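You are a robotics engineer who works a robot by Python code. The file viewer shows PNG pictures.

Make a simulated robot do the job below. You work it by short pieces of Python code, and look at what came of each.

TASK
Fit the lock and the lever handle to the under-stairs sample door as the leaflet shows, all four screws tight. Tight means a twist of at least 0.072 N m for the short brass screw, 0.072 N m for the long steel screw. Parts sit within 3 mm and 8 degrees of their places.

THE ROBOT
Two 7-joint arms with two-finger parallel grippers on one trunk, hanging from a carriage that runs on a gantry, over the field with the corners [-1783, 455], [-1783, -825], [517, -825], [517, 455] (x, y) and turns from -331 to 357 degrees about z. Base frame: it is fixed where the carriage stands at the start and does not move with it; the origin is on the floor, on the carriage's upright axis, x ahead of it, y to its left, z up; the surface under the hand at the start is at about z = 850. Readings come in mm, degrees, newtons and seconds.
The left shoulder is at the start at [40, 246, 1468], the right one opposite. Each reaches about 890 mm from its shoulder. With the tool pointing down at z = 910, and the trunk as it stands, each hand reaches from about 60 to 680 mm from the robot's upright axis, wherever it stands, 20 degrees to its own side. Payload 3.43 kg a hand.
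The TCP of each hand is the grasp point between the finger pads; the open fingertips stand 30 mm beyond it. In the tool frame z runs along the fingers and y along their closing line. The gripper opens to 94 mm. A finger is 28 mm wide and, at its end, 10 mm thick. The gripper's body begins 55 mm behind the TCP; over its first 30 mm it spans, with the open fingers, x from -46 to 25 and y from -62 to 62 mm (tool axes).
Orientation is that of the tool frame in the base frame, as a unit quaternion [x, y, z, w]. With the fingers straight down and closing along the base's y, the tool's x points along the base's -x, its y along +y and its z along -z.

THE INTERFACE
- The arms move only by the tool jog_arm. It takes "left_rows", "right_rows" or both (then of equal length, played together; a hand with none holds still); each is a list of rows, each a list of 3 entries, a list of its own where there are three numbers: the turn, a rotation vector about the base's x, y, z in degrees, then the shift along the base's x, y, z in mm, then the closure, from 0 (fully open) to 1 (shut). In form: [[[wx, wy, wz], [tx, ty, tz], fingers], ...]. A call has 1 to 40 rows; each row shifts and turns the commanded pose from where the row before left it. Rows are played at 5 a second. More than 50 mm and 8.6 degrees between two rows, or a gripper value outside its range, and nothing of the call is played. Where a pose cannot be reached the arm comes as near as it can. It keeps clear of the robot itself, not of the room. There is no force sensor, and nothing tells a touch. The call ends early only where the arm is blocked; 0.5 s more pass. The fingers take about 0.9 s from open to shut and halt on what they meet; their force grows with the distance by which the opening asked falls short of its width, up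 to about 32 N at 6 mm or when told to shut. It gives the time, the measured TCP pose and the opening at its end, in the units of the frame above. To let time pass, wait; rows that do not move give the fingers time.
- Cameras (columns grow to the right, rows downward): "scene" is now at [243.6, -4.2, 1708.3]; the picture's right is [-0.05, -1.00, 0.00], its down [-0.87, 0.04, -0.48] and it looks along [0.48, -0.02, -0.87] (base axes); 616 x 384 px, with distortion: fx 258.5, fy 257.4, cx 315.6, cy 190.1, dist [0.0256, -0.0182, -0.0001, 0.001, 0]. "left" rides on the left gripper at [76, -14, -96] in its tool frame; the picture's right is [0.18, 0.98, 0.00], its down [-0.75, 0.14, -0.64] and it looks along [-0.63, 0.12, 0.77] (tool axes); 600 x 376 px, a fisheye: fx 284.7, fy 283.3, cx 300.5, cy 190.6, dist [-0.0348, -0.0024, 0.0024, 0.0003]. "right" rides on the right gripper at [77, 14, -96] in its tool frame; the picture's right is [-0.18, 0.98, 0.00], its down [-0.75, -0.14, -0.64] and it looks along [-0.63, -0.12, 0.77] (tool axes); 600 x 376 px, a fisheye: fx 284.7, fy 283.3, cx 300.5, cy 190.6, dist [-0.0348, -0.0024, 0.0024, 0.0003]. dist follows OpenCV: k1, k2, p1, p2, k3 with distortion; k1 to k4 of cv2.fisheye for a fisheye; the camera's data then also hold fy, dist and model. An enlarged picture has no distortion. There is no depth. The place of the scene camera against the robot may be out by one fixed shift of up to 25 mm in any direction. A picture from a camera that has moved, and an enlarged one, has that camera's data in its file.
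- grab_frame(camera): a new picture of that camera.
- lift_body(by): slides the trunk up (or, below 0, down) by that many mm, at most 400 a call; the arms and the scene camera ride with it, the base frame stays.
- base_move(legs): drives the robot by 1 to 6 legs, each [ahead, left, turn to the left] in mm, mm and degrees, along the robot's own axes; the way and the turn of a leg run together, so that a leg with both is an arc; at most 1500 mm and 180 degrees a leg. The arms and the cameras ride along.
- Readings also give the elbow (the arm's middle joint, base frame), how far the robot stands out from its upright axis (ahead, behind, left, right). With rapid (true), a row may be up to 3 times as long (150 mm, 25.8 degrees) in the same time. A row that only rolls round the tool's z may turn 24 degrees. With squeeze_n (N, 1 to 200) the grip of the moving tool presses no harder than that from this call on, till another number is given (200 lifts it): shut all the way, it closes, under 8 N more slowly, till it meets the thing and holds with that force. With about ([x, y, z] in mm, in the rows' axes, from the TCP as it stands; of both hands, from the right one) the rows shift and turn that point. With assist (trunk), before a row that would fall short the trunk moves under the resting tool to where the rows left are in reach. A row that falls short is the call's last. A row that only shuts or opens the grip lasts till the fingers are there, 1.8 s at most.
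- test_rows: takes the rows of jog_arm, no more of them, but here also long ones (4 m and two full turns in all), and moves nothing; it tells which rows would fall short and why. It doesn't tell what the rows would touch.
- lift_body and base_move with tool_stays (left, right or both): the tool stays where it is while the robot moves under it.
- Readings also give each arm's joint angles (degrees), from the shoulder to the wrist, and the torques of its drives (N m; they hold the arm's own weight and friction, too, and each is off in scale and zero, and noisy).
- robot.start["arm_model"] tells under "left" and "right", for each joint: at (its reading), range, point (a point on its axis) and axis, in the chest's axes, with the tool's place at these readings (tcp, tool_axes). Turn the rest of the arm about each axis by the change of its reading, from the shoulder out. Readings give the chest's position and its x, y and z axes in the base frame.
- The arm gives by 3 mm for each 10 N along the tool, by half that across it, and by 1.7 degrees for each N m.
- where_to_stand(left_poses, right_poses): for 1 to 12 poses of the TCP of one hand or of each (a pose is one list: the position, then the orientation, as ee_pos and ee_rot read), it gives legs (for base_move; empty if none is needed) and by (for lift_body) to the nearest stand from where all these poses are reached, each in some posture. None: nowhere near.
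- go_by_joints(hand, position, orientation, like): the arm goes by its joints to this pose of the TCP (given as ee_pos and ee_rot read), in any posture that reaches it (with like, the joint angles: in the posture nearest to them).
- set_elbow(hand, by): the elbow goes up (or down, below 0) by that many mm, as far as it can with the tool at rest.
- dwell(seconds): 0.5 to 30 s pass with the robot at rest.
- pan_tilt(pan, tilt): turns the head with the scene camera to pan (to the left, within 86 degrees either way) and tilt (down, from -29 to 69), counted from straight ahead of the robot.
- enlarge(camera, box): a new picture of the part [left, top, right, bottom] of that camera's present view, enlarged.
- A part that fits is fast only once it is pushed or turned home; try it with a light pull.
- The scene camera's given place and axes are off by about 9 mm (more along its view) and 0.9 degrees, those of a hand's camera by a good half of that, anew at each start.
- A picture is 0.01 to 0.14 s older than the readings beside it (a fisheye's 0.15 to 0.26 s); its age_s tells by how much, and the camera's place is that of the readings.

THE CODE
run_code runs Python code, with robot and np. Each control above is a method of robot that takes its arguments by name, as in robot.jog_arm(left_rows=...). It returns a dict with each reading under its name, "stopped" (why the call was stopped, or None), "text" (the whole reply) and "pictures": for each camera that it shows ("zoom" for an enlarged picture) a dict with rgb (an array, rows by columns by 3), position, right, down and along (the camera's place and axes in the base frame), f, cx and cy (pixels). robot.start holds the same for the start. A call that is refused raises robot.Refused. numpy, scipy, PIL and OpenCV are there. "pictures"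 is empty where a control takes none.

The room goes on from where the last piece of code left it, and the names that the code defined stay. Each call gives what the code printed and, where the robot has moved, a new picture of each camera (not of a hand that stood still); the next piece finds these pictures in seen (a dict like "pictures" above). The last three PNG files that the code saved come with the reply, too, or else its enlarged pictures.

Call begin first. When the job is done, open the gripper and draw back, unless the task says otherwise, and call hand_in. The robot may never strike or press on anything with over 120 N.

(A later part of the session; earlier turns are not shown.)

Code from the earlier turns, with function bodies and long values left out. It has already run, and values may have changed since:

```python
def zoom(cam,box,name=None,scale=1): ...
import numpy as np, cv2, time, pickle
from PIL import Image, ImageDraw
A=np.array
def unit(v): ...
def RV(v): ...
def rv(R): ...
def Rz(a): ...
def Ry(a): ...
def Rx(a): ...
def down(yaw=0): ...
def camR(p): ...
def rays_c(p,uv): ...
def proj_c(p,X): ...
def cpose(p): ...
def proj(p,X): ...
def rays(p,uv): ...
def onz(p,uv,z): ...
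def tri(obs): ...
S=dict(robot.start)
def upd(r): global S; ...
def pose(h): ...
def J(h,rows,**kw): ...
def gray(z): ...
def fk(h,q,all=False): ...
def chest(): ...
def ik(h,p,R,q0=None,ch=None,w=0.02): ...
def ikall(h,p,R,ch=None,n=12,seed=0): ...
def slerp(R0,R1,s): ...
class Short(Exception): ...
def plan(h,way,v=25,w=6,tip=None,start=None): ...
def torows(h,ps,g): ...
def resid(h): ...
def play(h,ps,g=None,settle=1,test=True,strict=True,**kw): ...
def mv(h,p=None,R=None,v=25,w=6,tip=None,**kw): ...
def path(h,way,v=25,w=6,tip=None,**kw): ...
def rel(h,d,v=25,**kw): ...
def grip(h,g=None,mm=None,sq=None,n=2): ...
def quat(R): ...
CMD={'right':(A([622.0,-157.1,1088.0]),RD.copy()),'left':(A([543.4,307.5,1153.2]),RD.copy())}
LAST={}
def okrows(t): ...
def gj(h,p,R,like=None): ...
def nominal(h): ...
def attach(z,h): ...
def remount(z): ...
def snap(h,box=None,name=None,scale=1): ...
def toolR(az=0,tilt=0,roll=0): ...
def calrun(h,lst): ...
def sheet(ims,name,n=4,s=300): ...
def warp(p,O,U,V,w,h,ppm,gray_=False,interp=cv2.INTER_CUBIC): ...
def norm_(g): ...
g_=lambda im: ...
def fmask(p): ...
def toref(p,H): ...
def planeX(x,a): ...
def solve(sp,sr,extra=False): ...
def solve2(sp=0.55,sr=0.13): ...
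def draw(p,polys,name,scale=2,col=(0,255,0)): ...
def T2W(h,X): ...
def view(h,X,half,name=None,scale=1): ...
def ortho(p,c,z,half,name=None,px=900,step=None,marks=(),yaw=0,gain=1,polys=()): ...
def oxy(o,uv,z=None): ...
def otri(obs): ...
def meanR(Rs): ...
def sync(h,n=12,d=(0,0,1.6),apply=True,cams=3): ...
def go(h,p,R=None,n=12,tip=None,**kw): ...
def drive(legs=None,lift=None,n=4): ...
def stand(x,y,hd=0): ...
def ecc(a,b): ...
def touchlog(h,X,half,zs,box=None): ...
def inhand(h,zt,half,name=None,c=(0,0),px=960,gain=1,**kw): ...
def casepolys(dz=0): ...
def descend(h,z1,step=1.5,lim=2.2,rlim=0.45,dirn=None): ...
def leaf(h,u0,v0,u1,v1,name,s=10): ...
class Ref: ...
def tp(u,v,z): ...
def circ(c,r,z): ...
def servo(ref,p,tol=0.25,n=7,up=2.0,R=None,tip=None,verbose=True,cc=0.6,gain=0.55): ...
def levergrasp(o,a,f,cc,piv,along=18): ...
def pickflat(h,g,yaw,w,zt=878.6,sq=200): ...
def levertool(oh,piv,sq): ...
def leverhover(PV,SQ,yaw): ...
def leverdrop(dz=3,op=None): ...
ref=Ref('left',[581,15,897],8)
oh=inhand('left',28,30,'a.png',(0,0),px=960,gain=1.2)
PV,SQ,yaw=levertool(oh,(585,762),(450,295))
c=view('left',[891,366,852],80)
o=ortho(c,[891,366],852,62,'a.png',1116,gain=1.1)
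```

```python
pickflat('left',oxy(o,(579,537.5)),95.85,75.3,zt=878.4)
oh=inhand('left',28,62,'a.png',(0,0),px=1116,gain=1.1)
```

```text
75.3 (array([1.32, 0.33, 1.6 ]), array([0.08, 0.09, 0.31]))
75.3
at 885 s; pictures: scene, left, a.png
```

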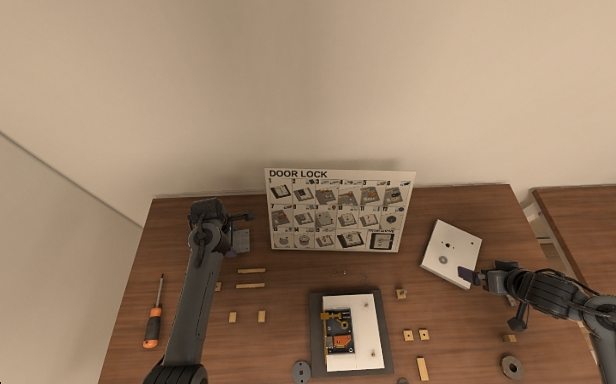

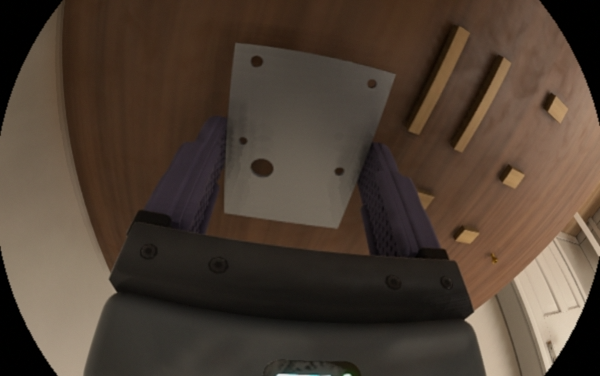

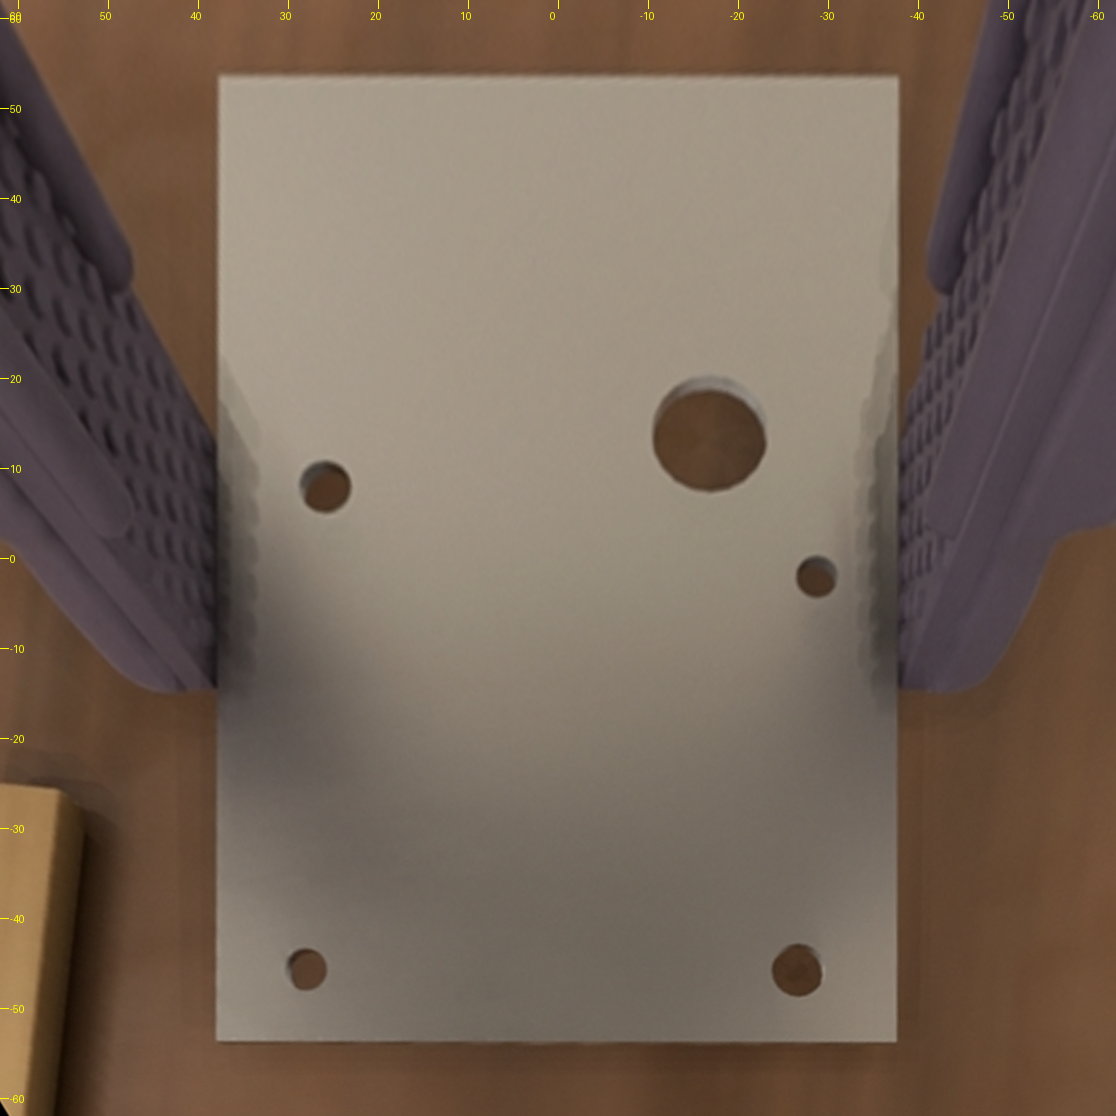

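```python
mv('left',[830,350,965],down(45),v=15,w=4); mv('left',[810,250,965],down(0),v=15,w=4)
stand(180,-60)
CV=tp(-0.05,0.05,30)
mv('left',[626.75,44.1,925],down(0.15),tip=CV,v=12)
print(go('left',[626.75,44.1,912],down(0.15),tip=CV,v=6),S['left_joint angles'],S['left_opening'])
mv('left',[626.75,44.1,904],tip=CV,v=2,settle=2)
c=view('left',[612,44,900],62); o=ortho(c,[608,44],902.8,46,'a.png',1104,gain=1.2,polys=casepolys())
```

```text
drive None [175.6, -54.6, -0.1] [175.7, -54.9, 1466.3] []
(array([ 0.22, -0.65,  0.13]), array([0.22, 0.01, 0.08])) [7.7, -3.8, -12.9, 85.6, -27.1, -94.6, 40.6] 75.3
at 910 s; pictures: scene, right, left, a.png
```

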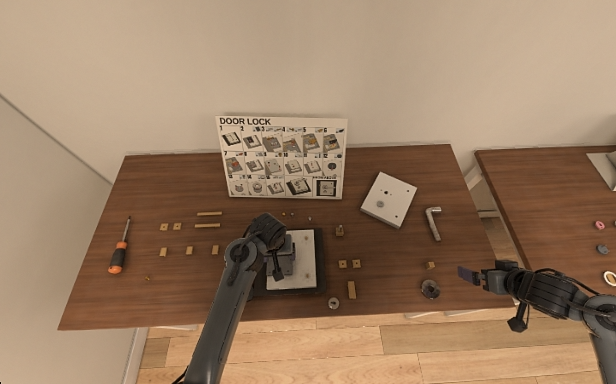

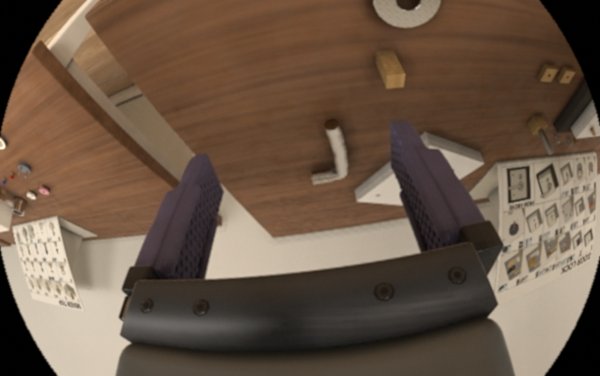

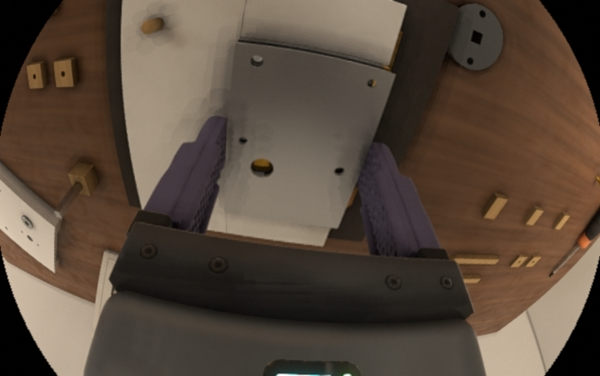

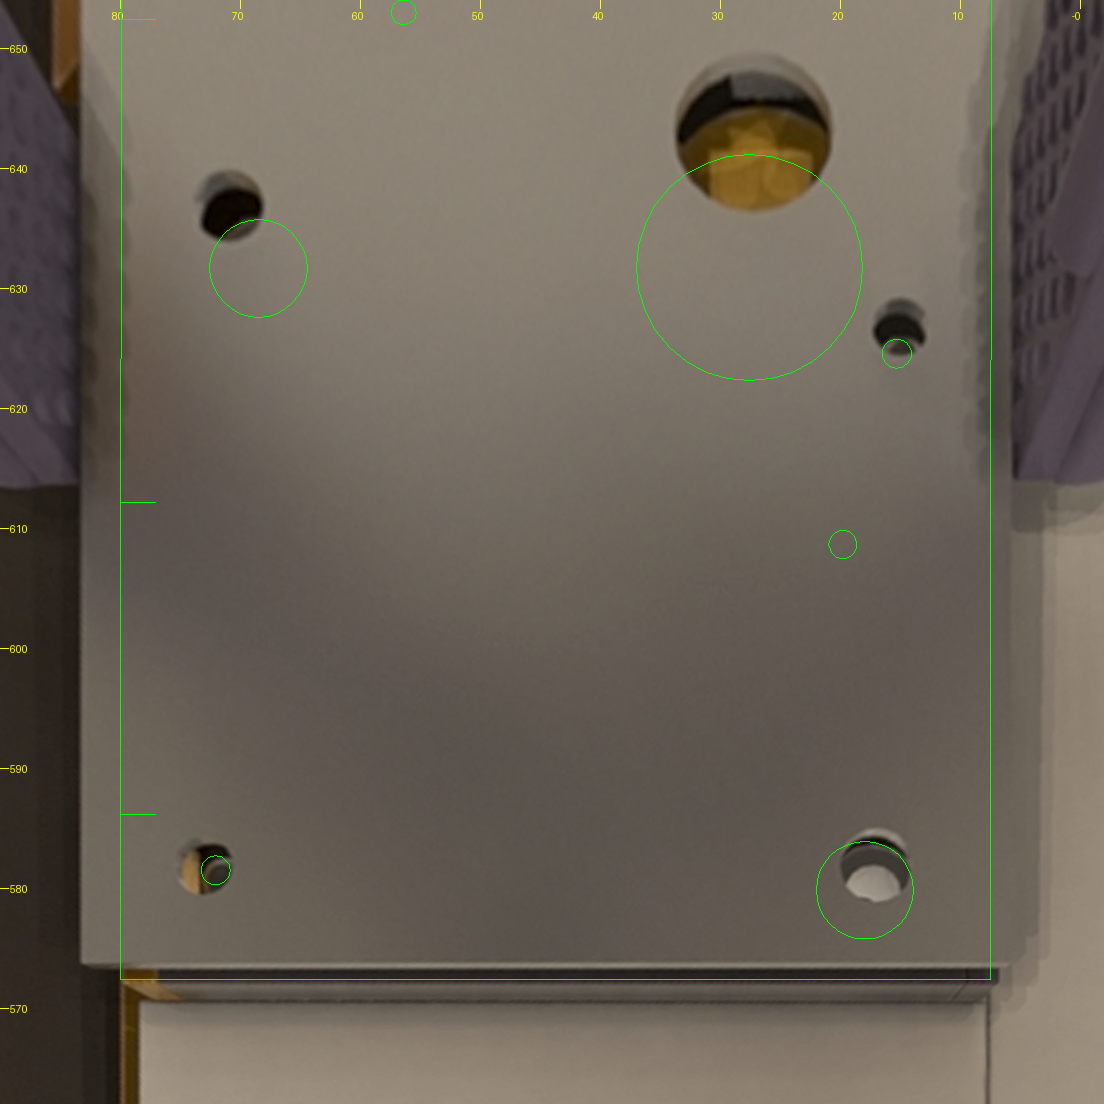

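```python
mv('left',[626.5,43.8,902.8],tip=CV,v=1.3,settle=2)
c=view('left',[612,44,900],62); o=ortho(c,[608,44],902.8,46,'b.png',828,gain=1.2)
descend('left',927.8,step=1.25)
c=view('left',[612,44,900],62); o=ortho(c,[608,44],900.2,46,'a.png',1104,gain=1.2)
```

```text
931.5 [-0.05  0.75 -1.05] [-0.    0.11 -0.  ]
930.3 [-0.15  0.65  0.3 ] [-0.    0.   -0.11]
929.0 [-1.05  0.95 -0.45] [-0.    0.   -0.11]
927.8 [0.55 1.05 0.3 ] [ 0.11  0.   -0.11]
at 913 s; pictures: scene, left, b.png, a.png
```

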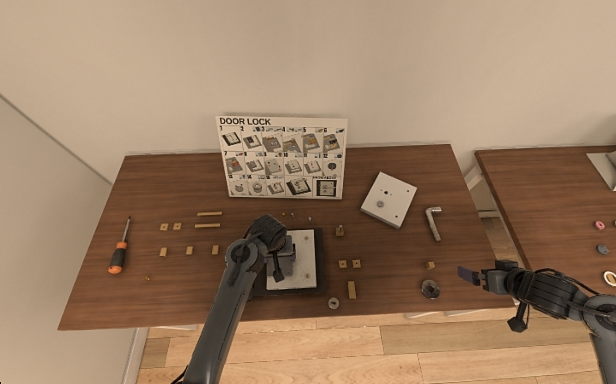

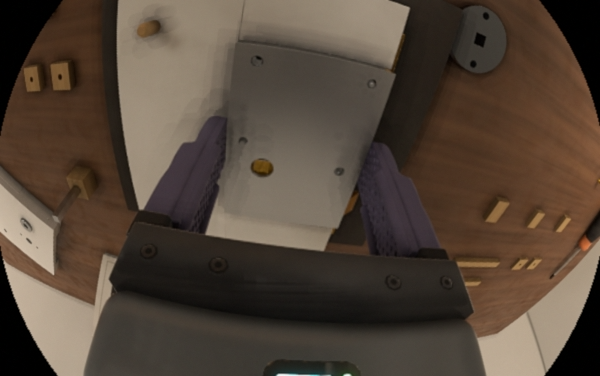

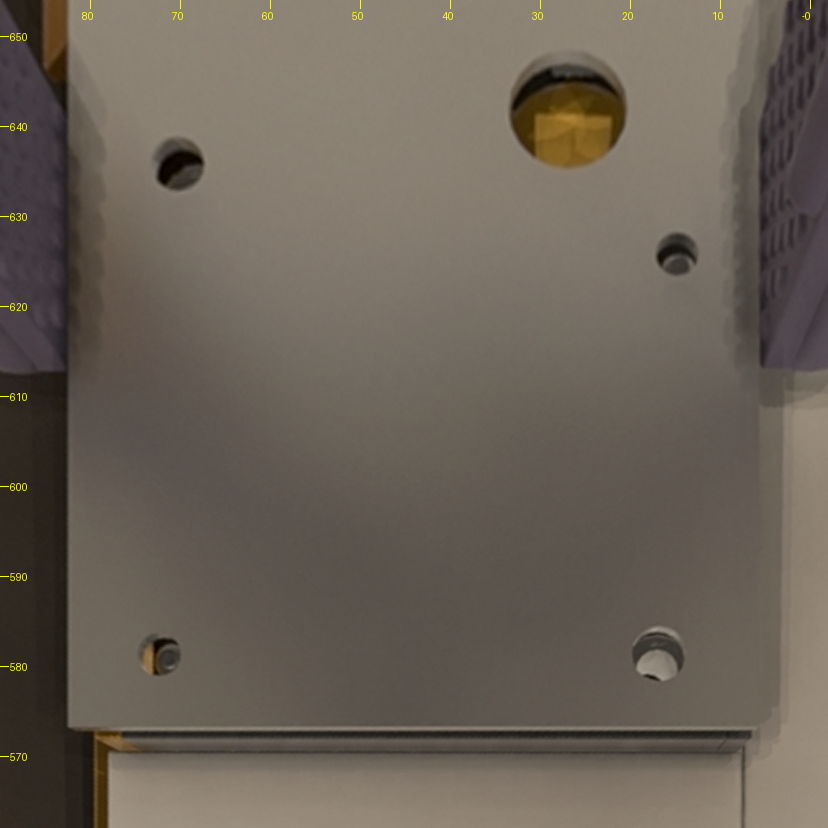

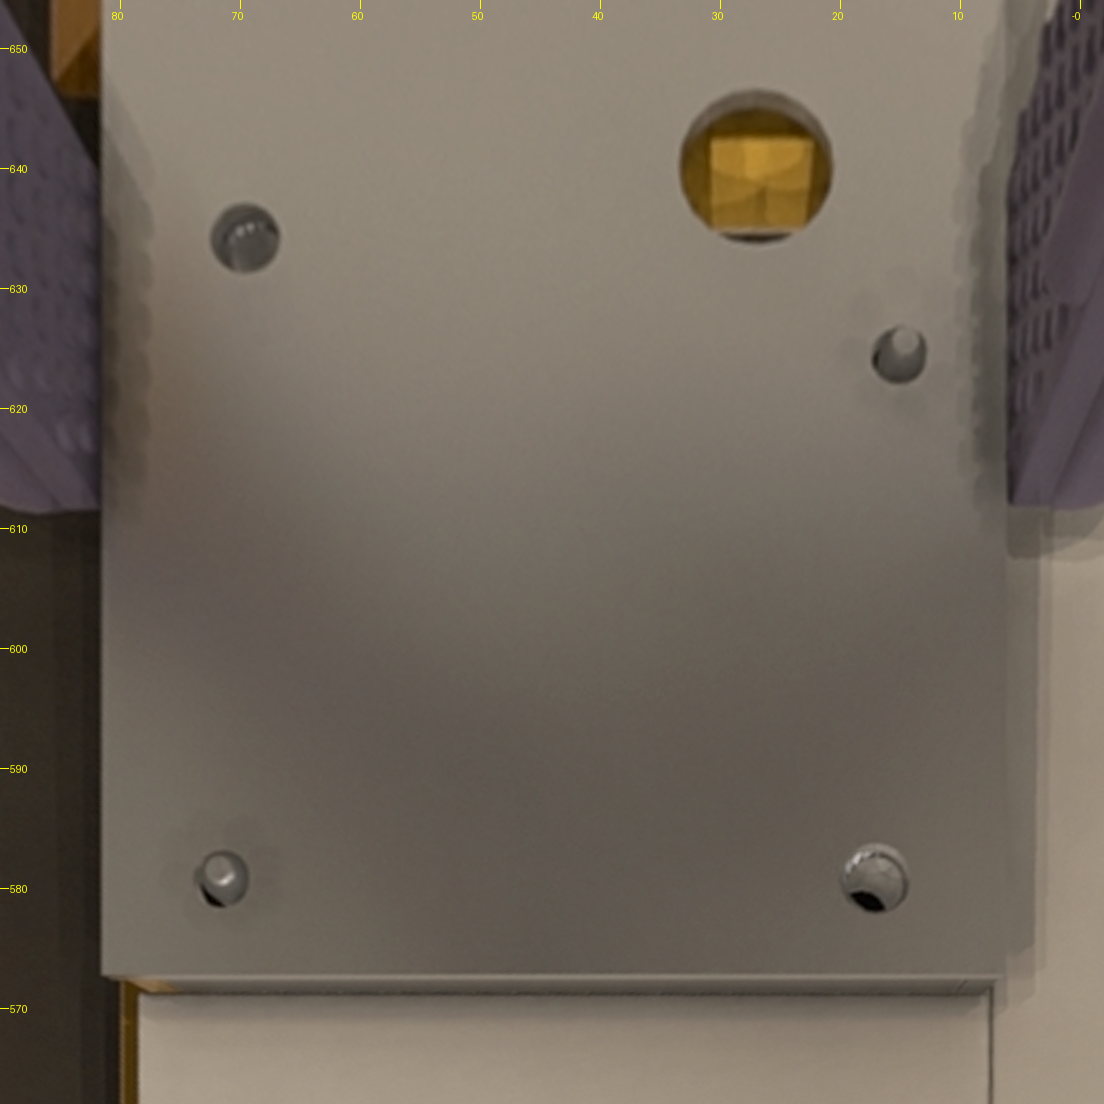

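```python
print(grip('left',mm=84,n=3)); rel('left',[0,0,20],v=5); grip('left',0)
mv('left',[600,110,935],toolR(-55,35,0),settle=2)
c=view('left',[627,60,897],55,'a.png',1.7)
mv('left',[590,250,960],toolR(0,20,0))
stand(170,100)
mv('left',[565,455,905],toolR(15,45,0)); print(sync('left',12),S['left_joint angles'])
sA=view('left',[591,463.5,857],14,'b.png',1.3)
```

```text
84.4
drive None [174.7, 102.7, 0.1] [170.5, 101.5, 1468.1] []
(array([-0.23, -0.01, -0.84]), array([ 0.05, -0.14,  0.01])) [-26.0, 16.7, -3.7, 101.8, 9.5, -33.4, 22.4]
at 937 s; pictures: scene, right, left, a.png, b.png
```

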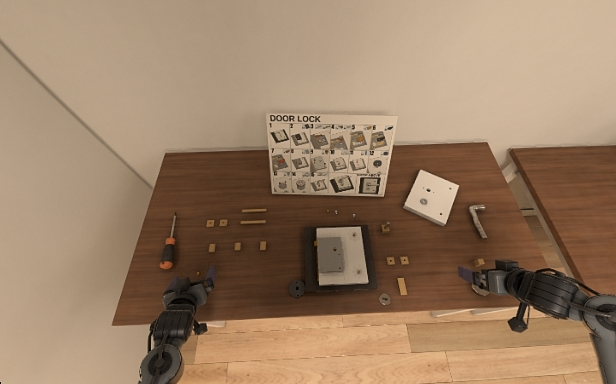

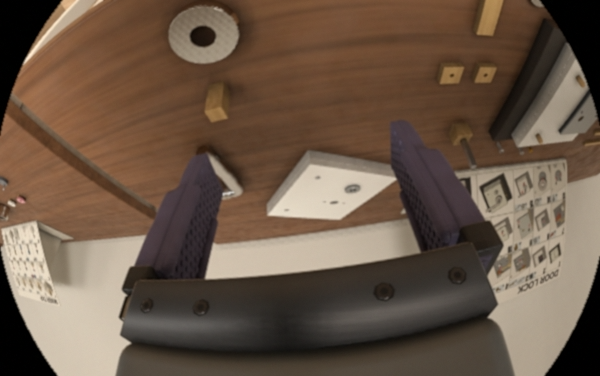

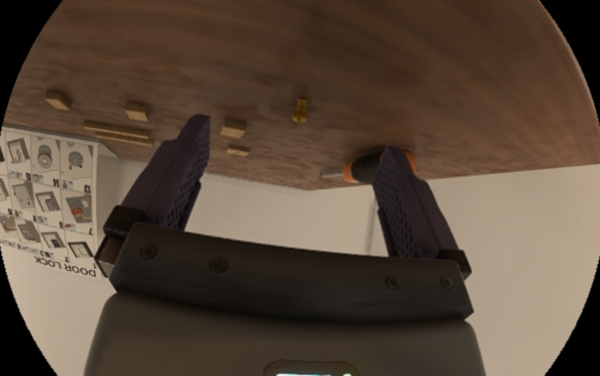

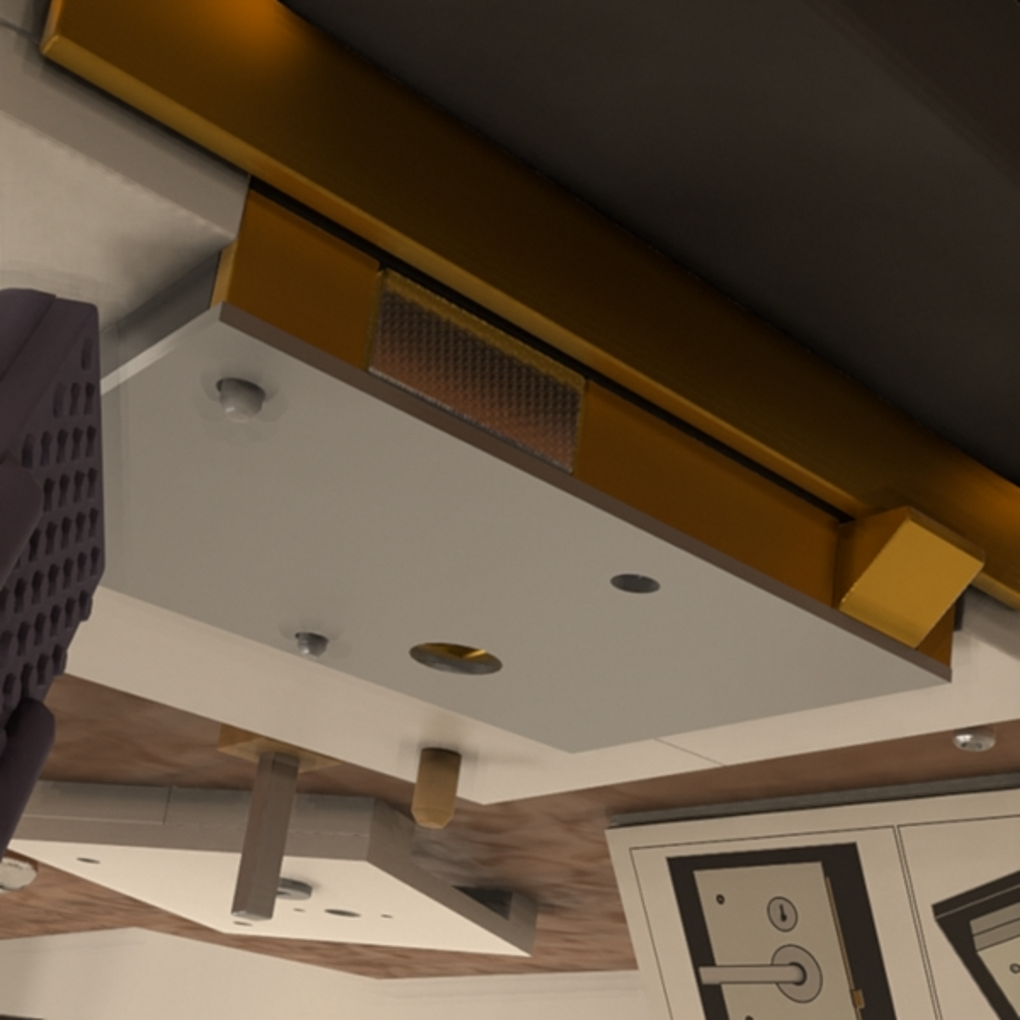

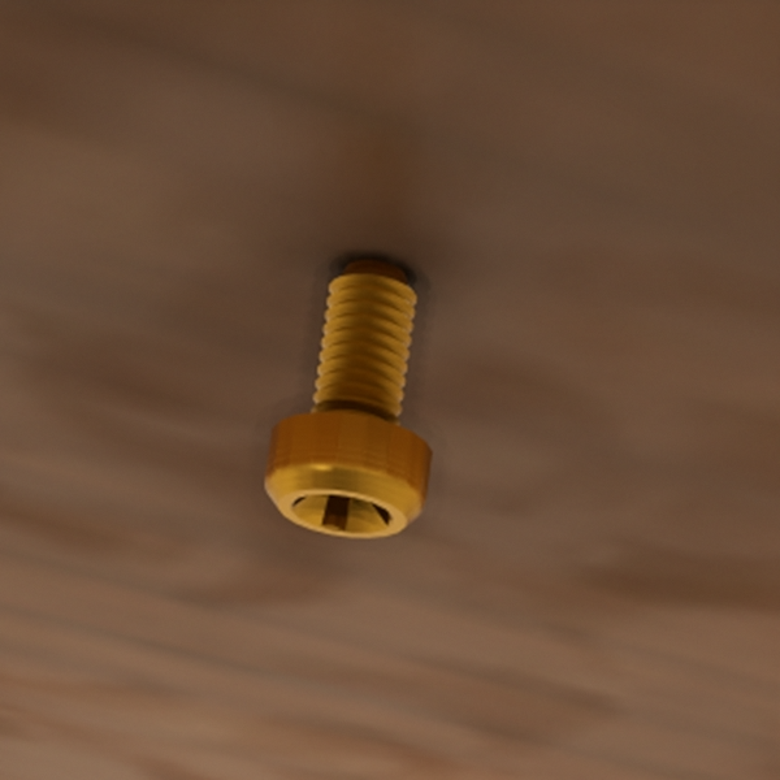

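```python
def side(p,X,half,name=None,px=800,az=None,gain=1):
    """picture rectified on the upright plane through X that faces the camera; labels: z and sideways mm"""
    X=A(X,float); C=cpose(p)[0]; d=X-C; d[2]=0; d=unit(d) if az is None else Rz(az)@[1,0,0]
    ez=A([0,0,1.]); left=np.cross(ez,d); ppm=px/(2*half)
    im,_=warp(p,X+half*ez+half*left,-left,-ez,2*half,2*half,ppm)
    if gain!=1: im=(255*(im/255.)**(1/gain)).astype(np.uint8)
    I=Image.fromarray(im); D=ImageDraw.Draw(I); st=2 if half<=15 else 5 if half<=40 else 10 if half<=80 else 20
    for zz in np.arange(np.ceil((X[2]-half)/st)*st,X[2]+half,st): v=(X[2]+half-zz)*ppm; D.line([0,v,8,v],fill=(255,255,0)); D.text((10,v-5),'%g'%zz,fill=(255,255,0))
    for s in np.arange(np.ceil(-half/st)*st,half,st): u=(half-s)*ppm; D.line([u,0,u,8],fill=(255,255,0)); D.text((u-6,10),'%g'%s,fill=(255,255,0))
    if name: I.save(name)
    return dict(p=p,c=X,ex=ez,ey=left,half=half,ppm=ppm,rgb=A(I),raw=im)
os_=side(sA,[591.5,463,857],10,'a.png'); print(sA['C'])
mv('left',[560,440,930],toolR(0,15,0)); mv('left',[591.5,463,925],down(0)); print(S['left_joint angles'])
T=[]
for i in range(10): r=upd(robot.dwell(seconds=0.5)); T.append(r['left_joint torques'])
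print(A(T).mean(0),A(T).std(0)); print([l for l in r['text'].split('\n') if 'allow' in l])
def roll(h,deg,step=20,dz=0,**kw):
    """pure roll about the tool's z (positive = clockwise seen from above when the tool points down)"""
    p,R=CMD[h]; n=int(np.ceil(abs(deg)/step))
    return play(h,[(p+A([0,0,dz])*i/n,R@Rz(deg*i/n)) for i in range(1,n+1)],**kw)
for d in(-60,120,-60):
    r=roll('left',d); print(S['left_joint angles'],S['left_joint torques'],resid('left'),[l for l in r['text'].split('\n') if 'allow' in l])
```

```text
[445.61 410.08 918.58]
[7.6, 0.5, 30.4, 84.6, -64.5, -93.8, 34.0]
[12.84  5.63 -0.87  8.31 -0.09  0.02 -0.05] [0.4  0.41 0.42 0.39 0.1  0.07 0.04]
[]
[3.4, -0.6, 25.0, 89.5, -33.7, -93.3, 68.9] [12.55, 4.74, -1.33, 9.21, 0.02, 0.0, -0.17] (array([1.1, 0.3, 1.2]), array([-0.23,  0.4 ,  0.41])) ["left joints allow a turn about the tool's z of: [280.0, -200.0]"]
[8.3, 1.7, 29.9, 83.1, -69.8, -93.0, -20.4] [12.29, 6.38, -0.59, 8.46, -0.07, 0.05, -0.13] (array([ 0.9, -0.1,  0.7]), array([ 0.21,  0.14, -0.26])) ["left joints allow a turn about the tool's z of: [160.0, -320.0]"]
[4.1, -0.5, 26.3, 88.7, -40.3, -93.5, 14.3] [11.97, 4.65, -0.16, 9.16, -0.05, -0.14, -0.03] (array([ 0.6, -0.1,  0.9]), array([-0.23,  0.46,  0.23])) ["left joints allow a turn about the tool's z of: [220.0, -260.0]"]
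at 949 s; pictures: scene, left, a.png
```

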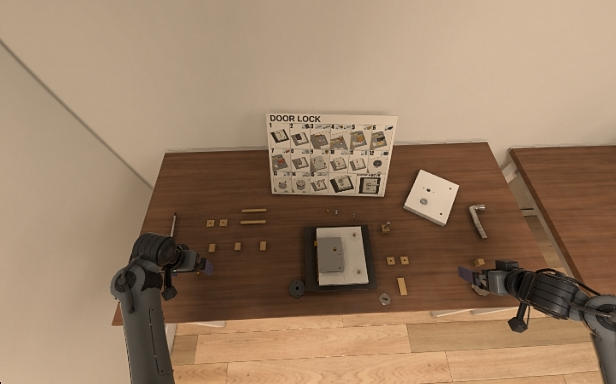

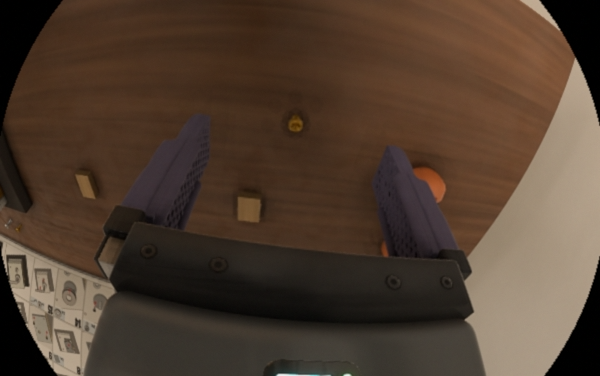

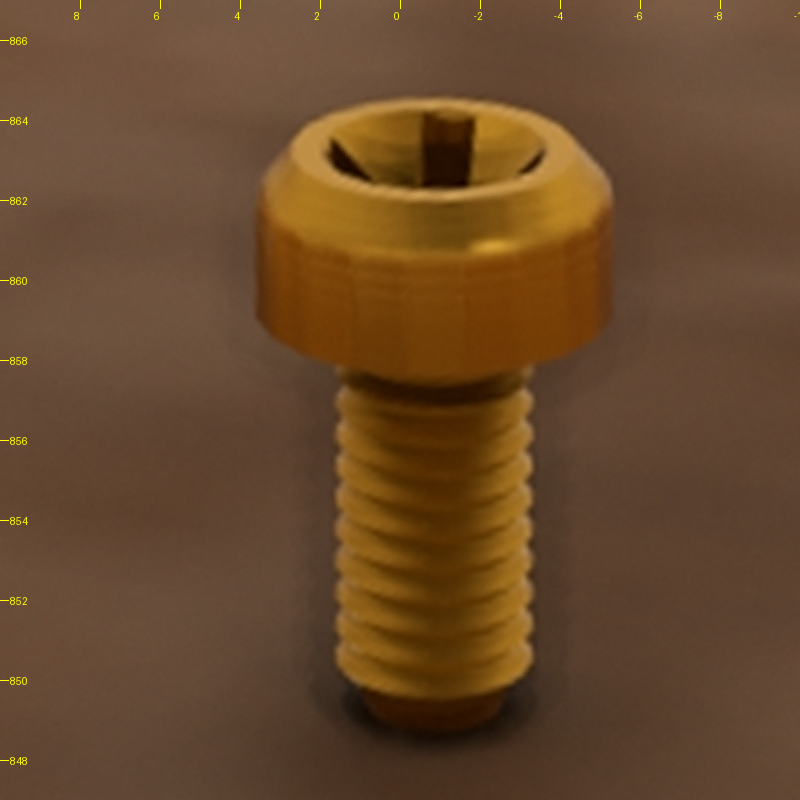

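```python
grip('left',mm=17)
print(go('left',[591.5,462.5,903],down(30),v=8),S['left_joint angles'])
mv('left',[591.5,462.5,898],v=2,settle=2)
c=view('left',[591.5,462.5,860],16); o=ortho(c,[591.5,462.5],864,10,'a.png',800,gain=1.3,marks=[(591.5,462.5)])
```

```text
(array([-0.17, -0.48, -0.23]), array([-0.02,  0.12,  0.04])) [2.0, 1.1, 21.0, 86.9, -24.3, -89.2, 33.2]
at 961 s; pictures: scene, left, a.png
```

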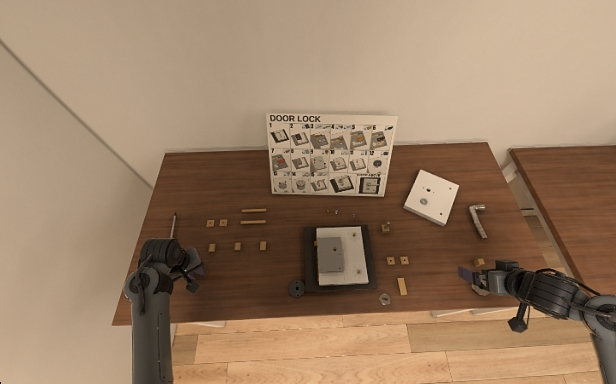

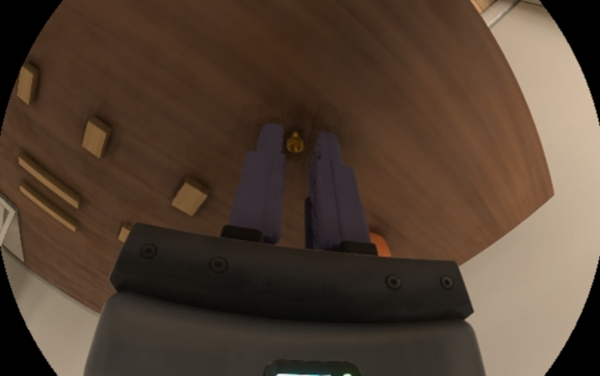

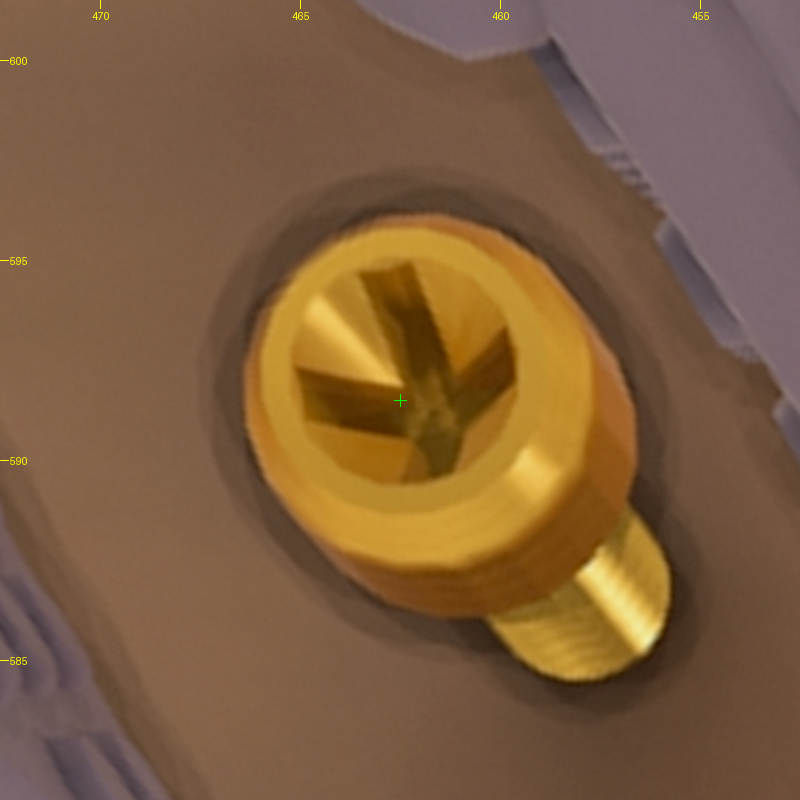

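```python
ref=Ref('left',[591.7,462,864],6.5)
e=servo(ref,[592.25,462.4,889.5],tol=0.25)
print(grip('left',1,sq=15,n=4),resid('left'))
rel('left',[0,0,8],v=2); rel('left',[0,0,40],v=10,settle=2); print(S['left_opening'])
oh=inhand('left',25.5,12,'a.png',(-3,0),px=840,gain=1.3,marks=[(0,0,-25.5),(0,0,-39.5)])
```

```text
servo 0.75,-0.10 | 0.99,0.20 | 0.36,-0.17 | -0.21,-0.74 | 0.08,-0.57 | -0.14,0.48 | -0.08,0.19 cc 0.89
8.2 (array([0.89, 1.39, 1.  ]), array([-0.03,  0.11,  0.02]))
8.2
at 971 s; pictures: scene, left, a.png
```

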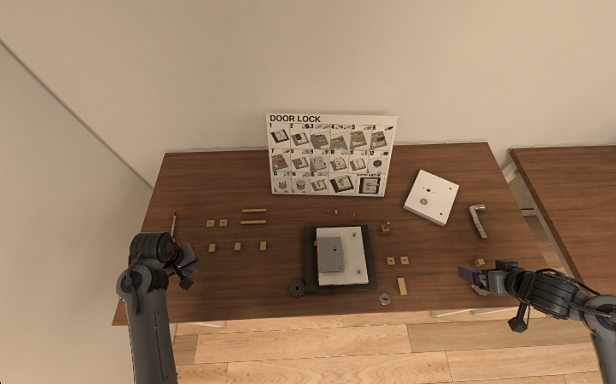

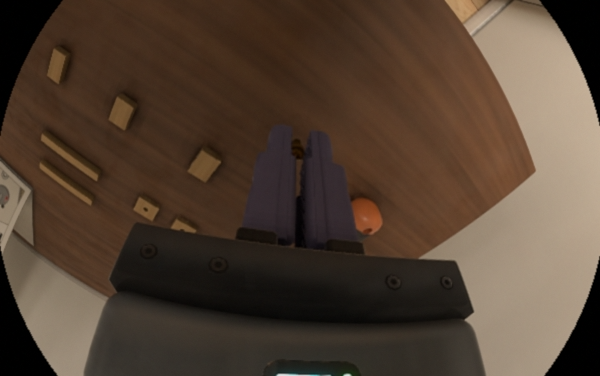

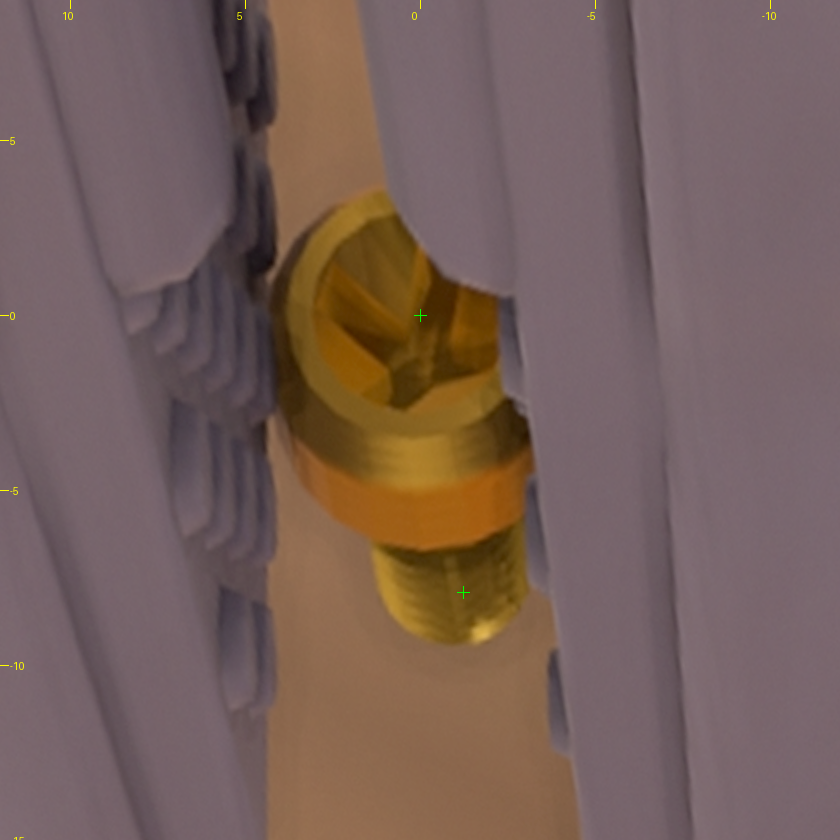

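```python
TIP=tp(0.1,0.25,39.5)
mv('left',[600,350,965],down(10))
stand(170,-80)
HA=A([634.7,69.9]); HB=A([580.95,17.45])
mv('left',[HA[0],HA[1],925],down(0),tip=TIP)
print(go('left',[HA[0],HA[1],912],down(0),tip=TIP,v=6),S['left_joint angles'],S['left_opening'])
mv('left',[HA[0],HA[1],907],tip=TIP,v=2,settle=2)
c=view('left',[628,66,900],25); o=ortho(c,[630,68],900.2,16,'a.png',800,gain=1.3,marks=[HA],polys=[circ(HA,2.8,900.2)])
```

```text
drive None [170.2, -77.3, 0.2] [169.1, -77.3, 1467.4] []
(array([ 0.52, -0.05,  0.85]), array([0.22, 0.1 , 0.13])) [8.0, -4.0, -5.6, 87.0, -27.1, -96.2, 33.0] 8.2
at 990 s; pictures: scene, right, left, a.png
```

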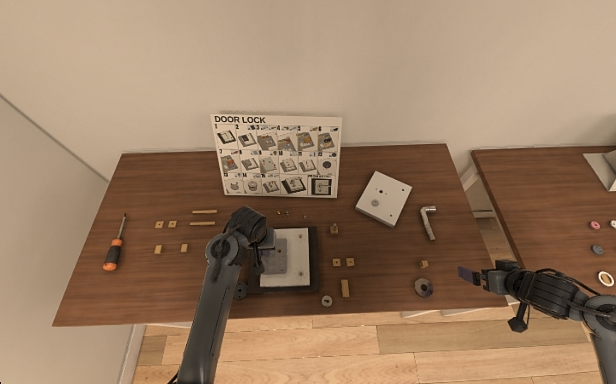

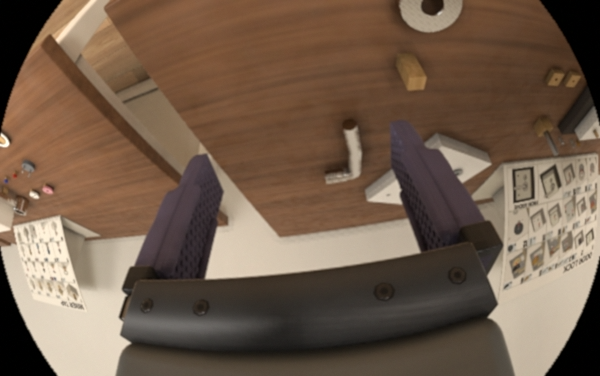

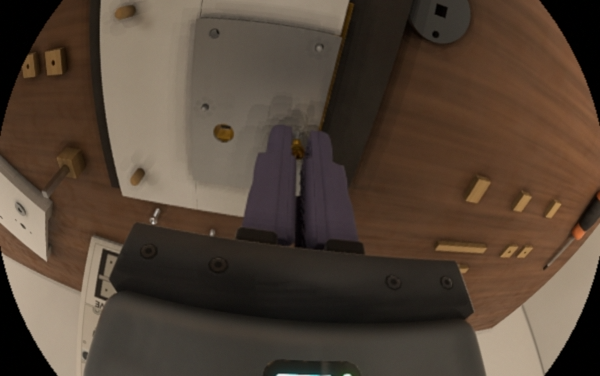

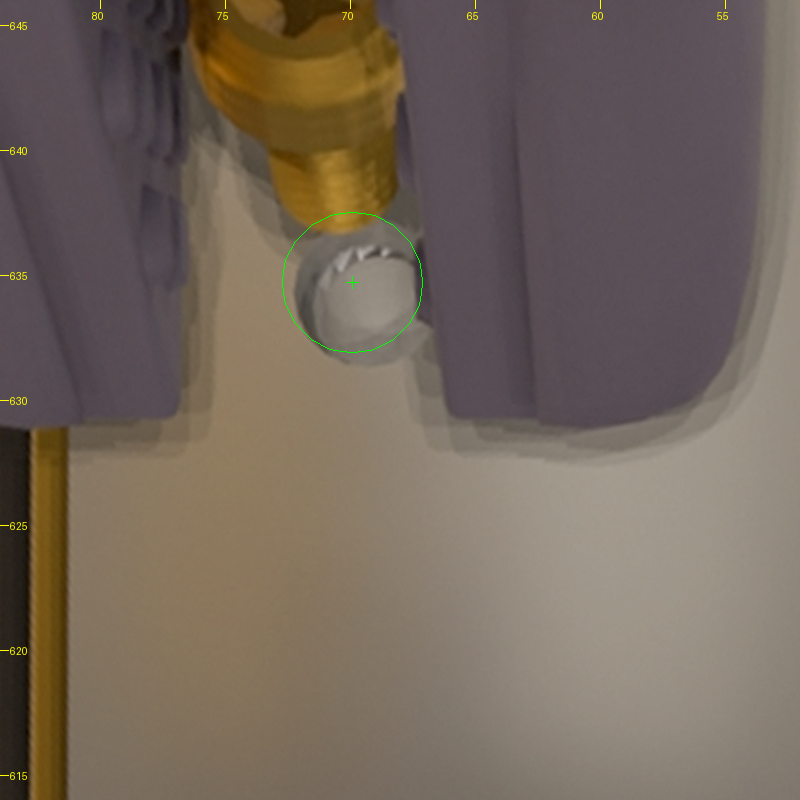

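```python
ref=Ref('left',[640,27,900.2],11)
e=servo(ref,[634.2,69.4,901],tip=TIP,tol=0.25)
for zt in (899.8,898.6,897.4,896.2):
    p=CMD['left'][0].copy(); p[2]=zt+39.5; mv('left',p,v=1.3,settle=2,test=False); print(zt,resid('left'),ref.err())
c=view('left',[632,68,902],18); o=ortho(c,[634,69],900.2,12,'a.png',840,gain=1.3)
```

```text
servo -0.50,-0.50 | 0.27,0.84 | 0.47,0.44 | -0.56,0.28 | -0.67,-0.33 | -0.36,0.62 | -0.86,-0.37 | 0.31,1.24 cc 0.88
899.8 (array([ 0.62,  0.22, -0.8 ]), array([-0.34,  0.11,  0.11])) [ 0.21 -1.76  0.  ]
898.6 (array([-0.08,  0.02,  0.1 ]), array([-0.34,  0.11,  0.11])) [ 0.44 -1.82  0.  ]
897.4 (array([ 0.92, -1.38, -0.2 ]), array([-0.34,  0.11,  0.11])) [ 0.94 -1.95  0.  ]
896.2 (array([1.62, 0.32, 0.2 ]), array([-0.34,  0.  ,  0.11])) [ 1.15 -1.72  0.  ]
at 999 s; pictures: scene, left, a.png
```

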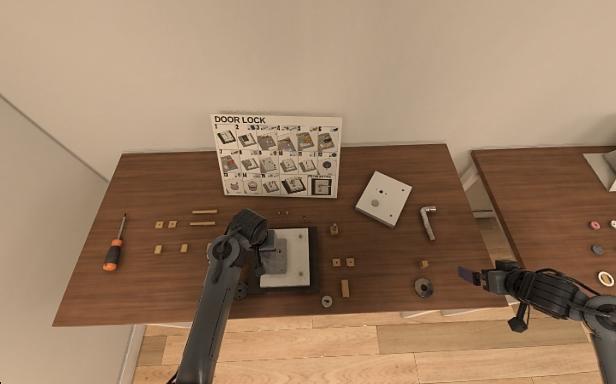

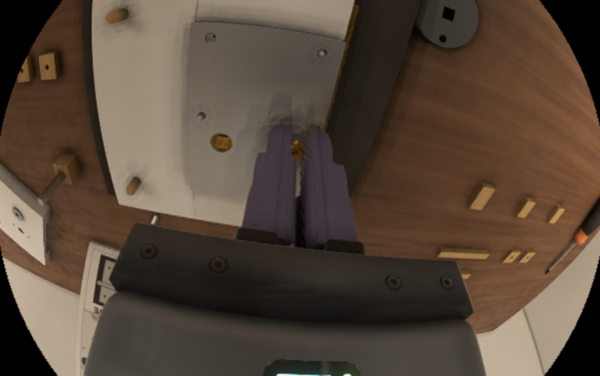

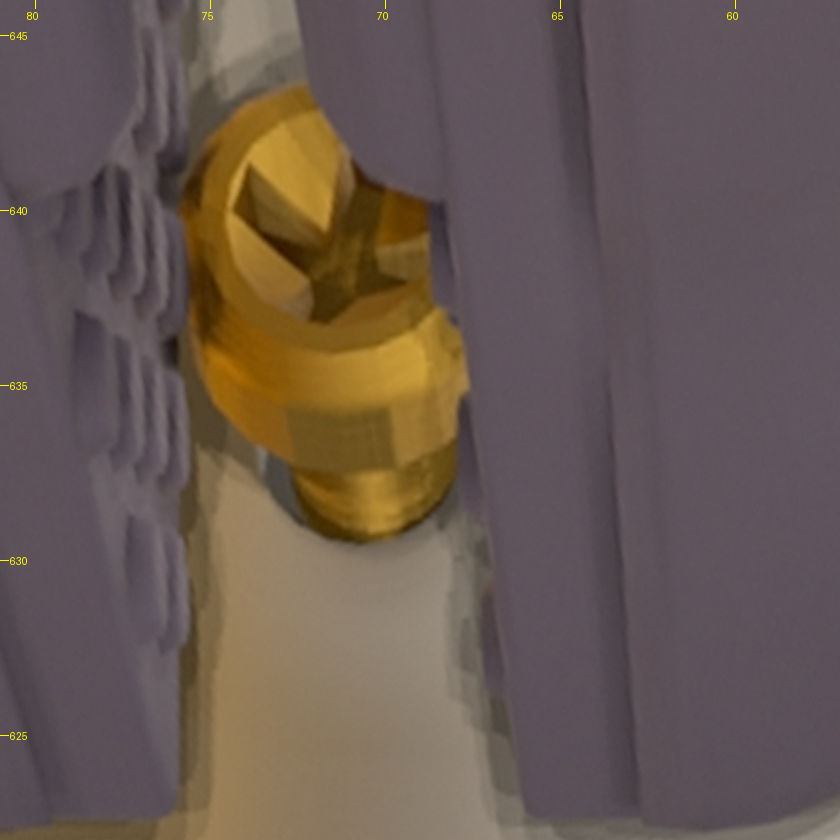

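```python
def servo(ref,p,tol=0.25,n=20,up=2.0,R=None,tip=None,verbose=True,cc=0.6,gain=0.45):
    h=ref.h; p=A(p,float); e=ref.err(); t0=np.zeros(3) if tip is None else A(tip,float)
    cur=lambda: CMD[h][0]+CMD[h][1]@t0
    log=[]
    for i in range(n+1):
        d=p-(cur()+e); log.append('%.2f,%.2f'%tuple(d[:2]))
        if ref.cc<cc: raise Exception('poor match %.2f'%ref.cc)
        if (np.linalg.norm(d[:2])<tol*(1+0.04*i) and abs(d[2])<0.01): break
        if i==n: raise Exception('servo not converged '+' | '.join(log))
        k=1 if np.linalg.norm(d[:2])>2 else gain
        q=cur()+d*[k,k,1]
        play(h,plan(h,[(q+[0,0,up],R),(q,R)],v=2.5,tip=tip),settle=2,test=False); e=ref.err()
    if verbose: print('servo',len(log),' | '.join(log[-4:]),'cc %.2f'%ref.cc)
    return e
def yawof(h): u=-CMD[h][1][:,0]; return np.degrees(np.arctan2(u[1],u[0]))
def allow(): return [l.split(':')[1] for l in LAST['r']['text'].split('\n') if 'allow' in l]
roll('left',-150,step=10); print(yawof('left'),S['left_joint angles'],resid('left'),allow())
for i in range(3):
    roll('left',100,step=10,dz=-0.22); print(round(yawof('left')),S['left_joint angles'],S['left_joint torques'][6],resid('left'),allow(),S['left_opening'])
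c=view('left',[634,69,903],18); o=ortho(c,[634,69],900.2,12,'a.png',720,gain=1.3)
```

```text
150.0 [10.0, -1.3, -22.3, 82.9, 41.2, -93.4, 131.0] (array([ 0.82,  0.62, -0.6 ]), array([ 0.41, -0.23,  0.09])) [' [360.0, -80.0]']
50 [6.9, -1.5, -12.7, 86.5, -3.0, -93.0, 65.7] -0.03 (array([ 1.22,  0.82, -0.08]), array([ 0.14, -0.57,  0.05])) [' [310.0, -180.0]'] 8.2
-50 [10.5, -3.3, -2.6, 81.6, -48.0, -93.3, 0.6] -0.03 (array([ 1.02,  1.02, -0.26]), array([-0.41, -0.06, -0.31])) [' [200.0, -280.0]'] 8.2
-150 [14.9, -2.9, -0.4, 75.8, -70.4, -92.6, -78.8] -0.04 (array([0.92, 1.02, 0.46]), array([-0.47, -0.01, -0.2 ])) [' [100.0, -360.0]'] 8.2
at 1009 s; pictures: scene, left, a.png
```

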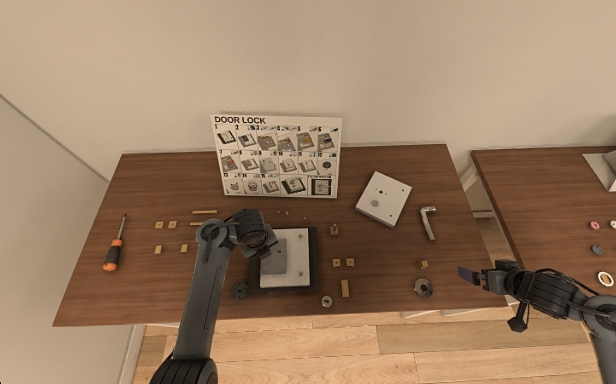

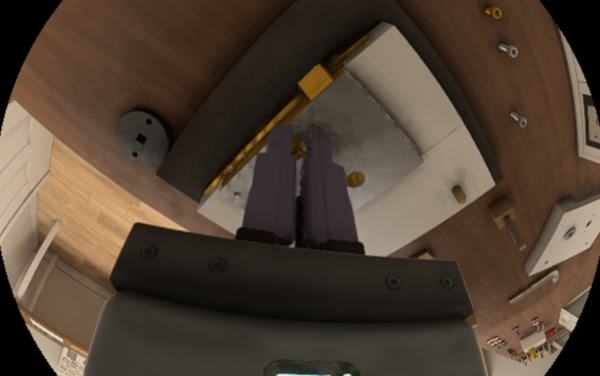

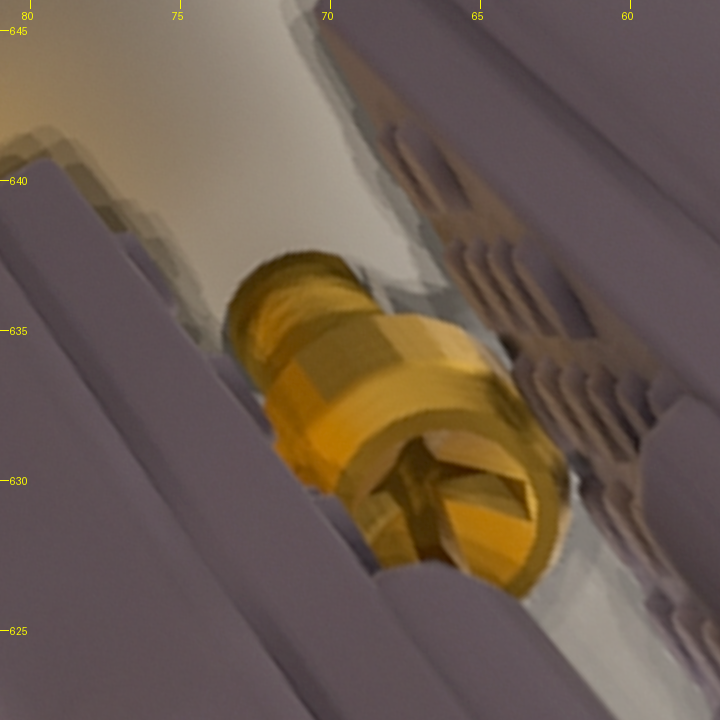

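```python
mv('right',[520,-250,1000],toolR(30,35,0))
az=60; d=Rz(az)@[1,0,0]
print(go('right',A([634.5,69.8,948])-d*145,toolR(az,45,0),n=8),S['right_joint angles'])
def sv(X,half=12,name=None,px=480,h='right',gain=1.3): 
    c=view(h,X,half*1.3); return side(c,X,half,name,px,gain=gain)
XA=A([634.5,69.8,906]); ims=[sv(XA)]
rel('left',[0,0,1.5],v=1.5,settle=2); ims.append(sv(XA)); print(resid('left'))
rel('left',[0,0,1.5],v=1.5,settle=2); ims.append(sv(XA)); print(resid('left'))
rel('left',[0,0,-2.2],v=1.1,settle=2)
sheet(ims,'a.png',3,480)
```

```text
(array([1.04, 0.67, 0.26]), array([-0.18, -0.26,  0.25])) [-4.7, 10.5, -26.9, 97.2, -36.6, -39.3, 7.1]
(array([-0.08,  1.42,  0.56]), array([-0.06,  0.22,  0.13]))
(array([ 0.22,  0.52, -0.54]), array([-0.06,  0.22,  0.13]))
at 1024 s; pictures: scene, right, a.png
```

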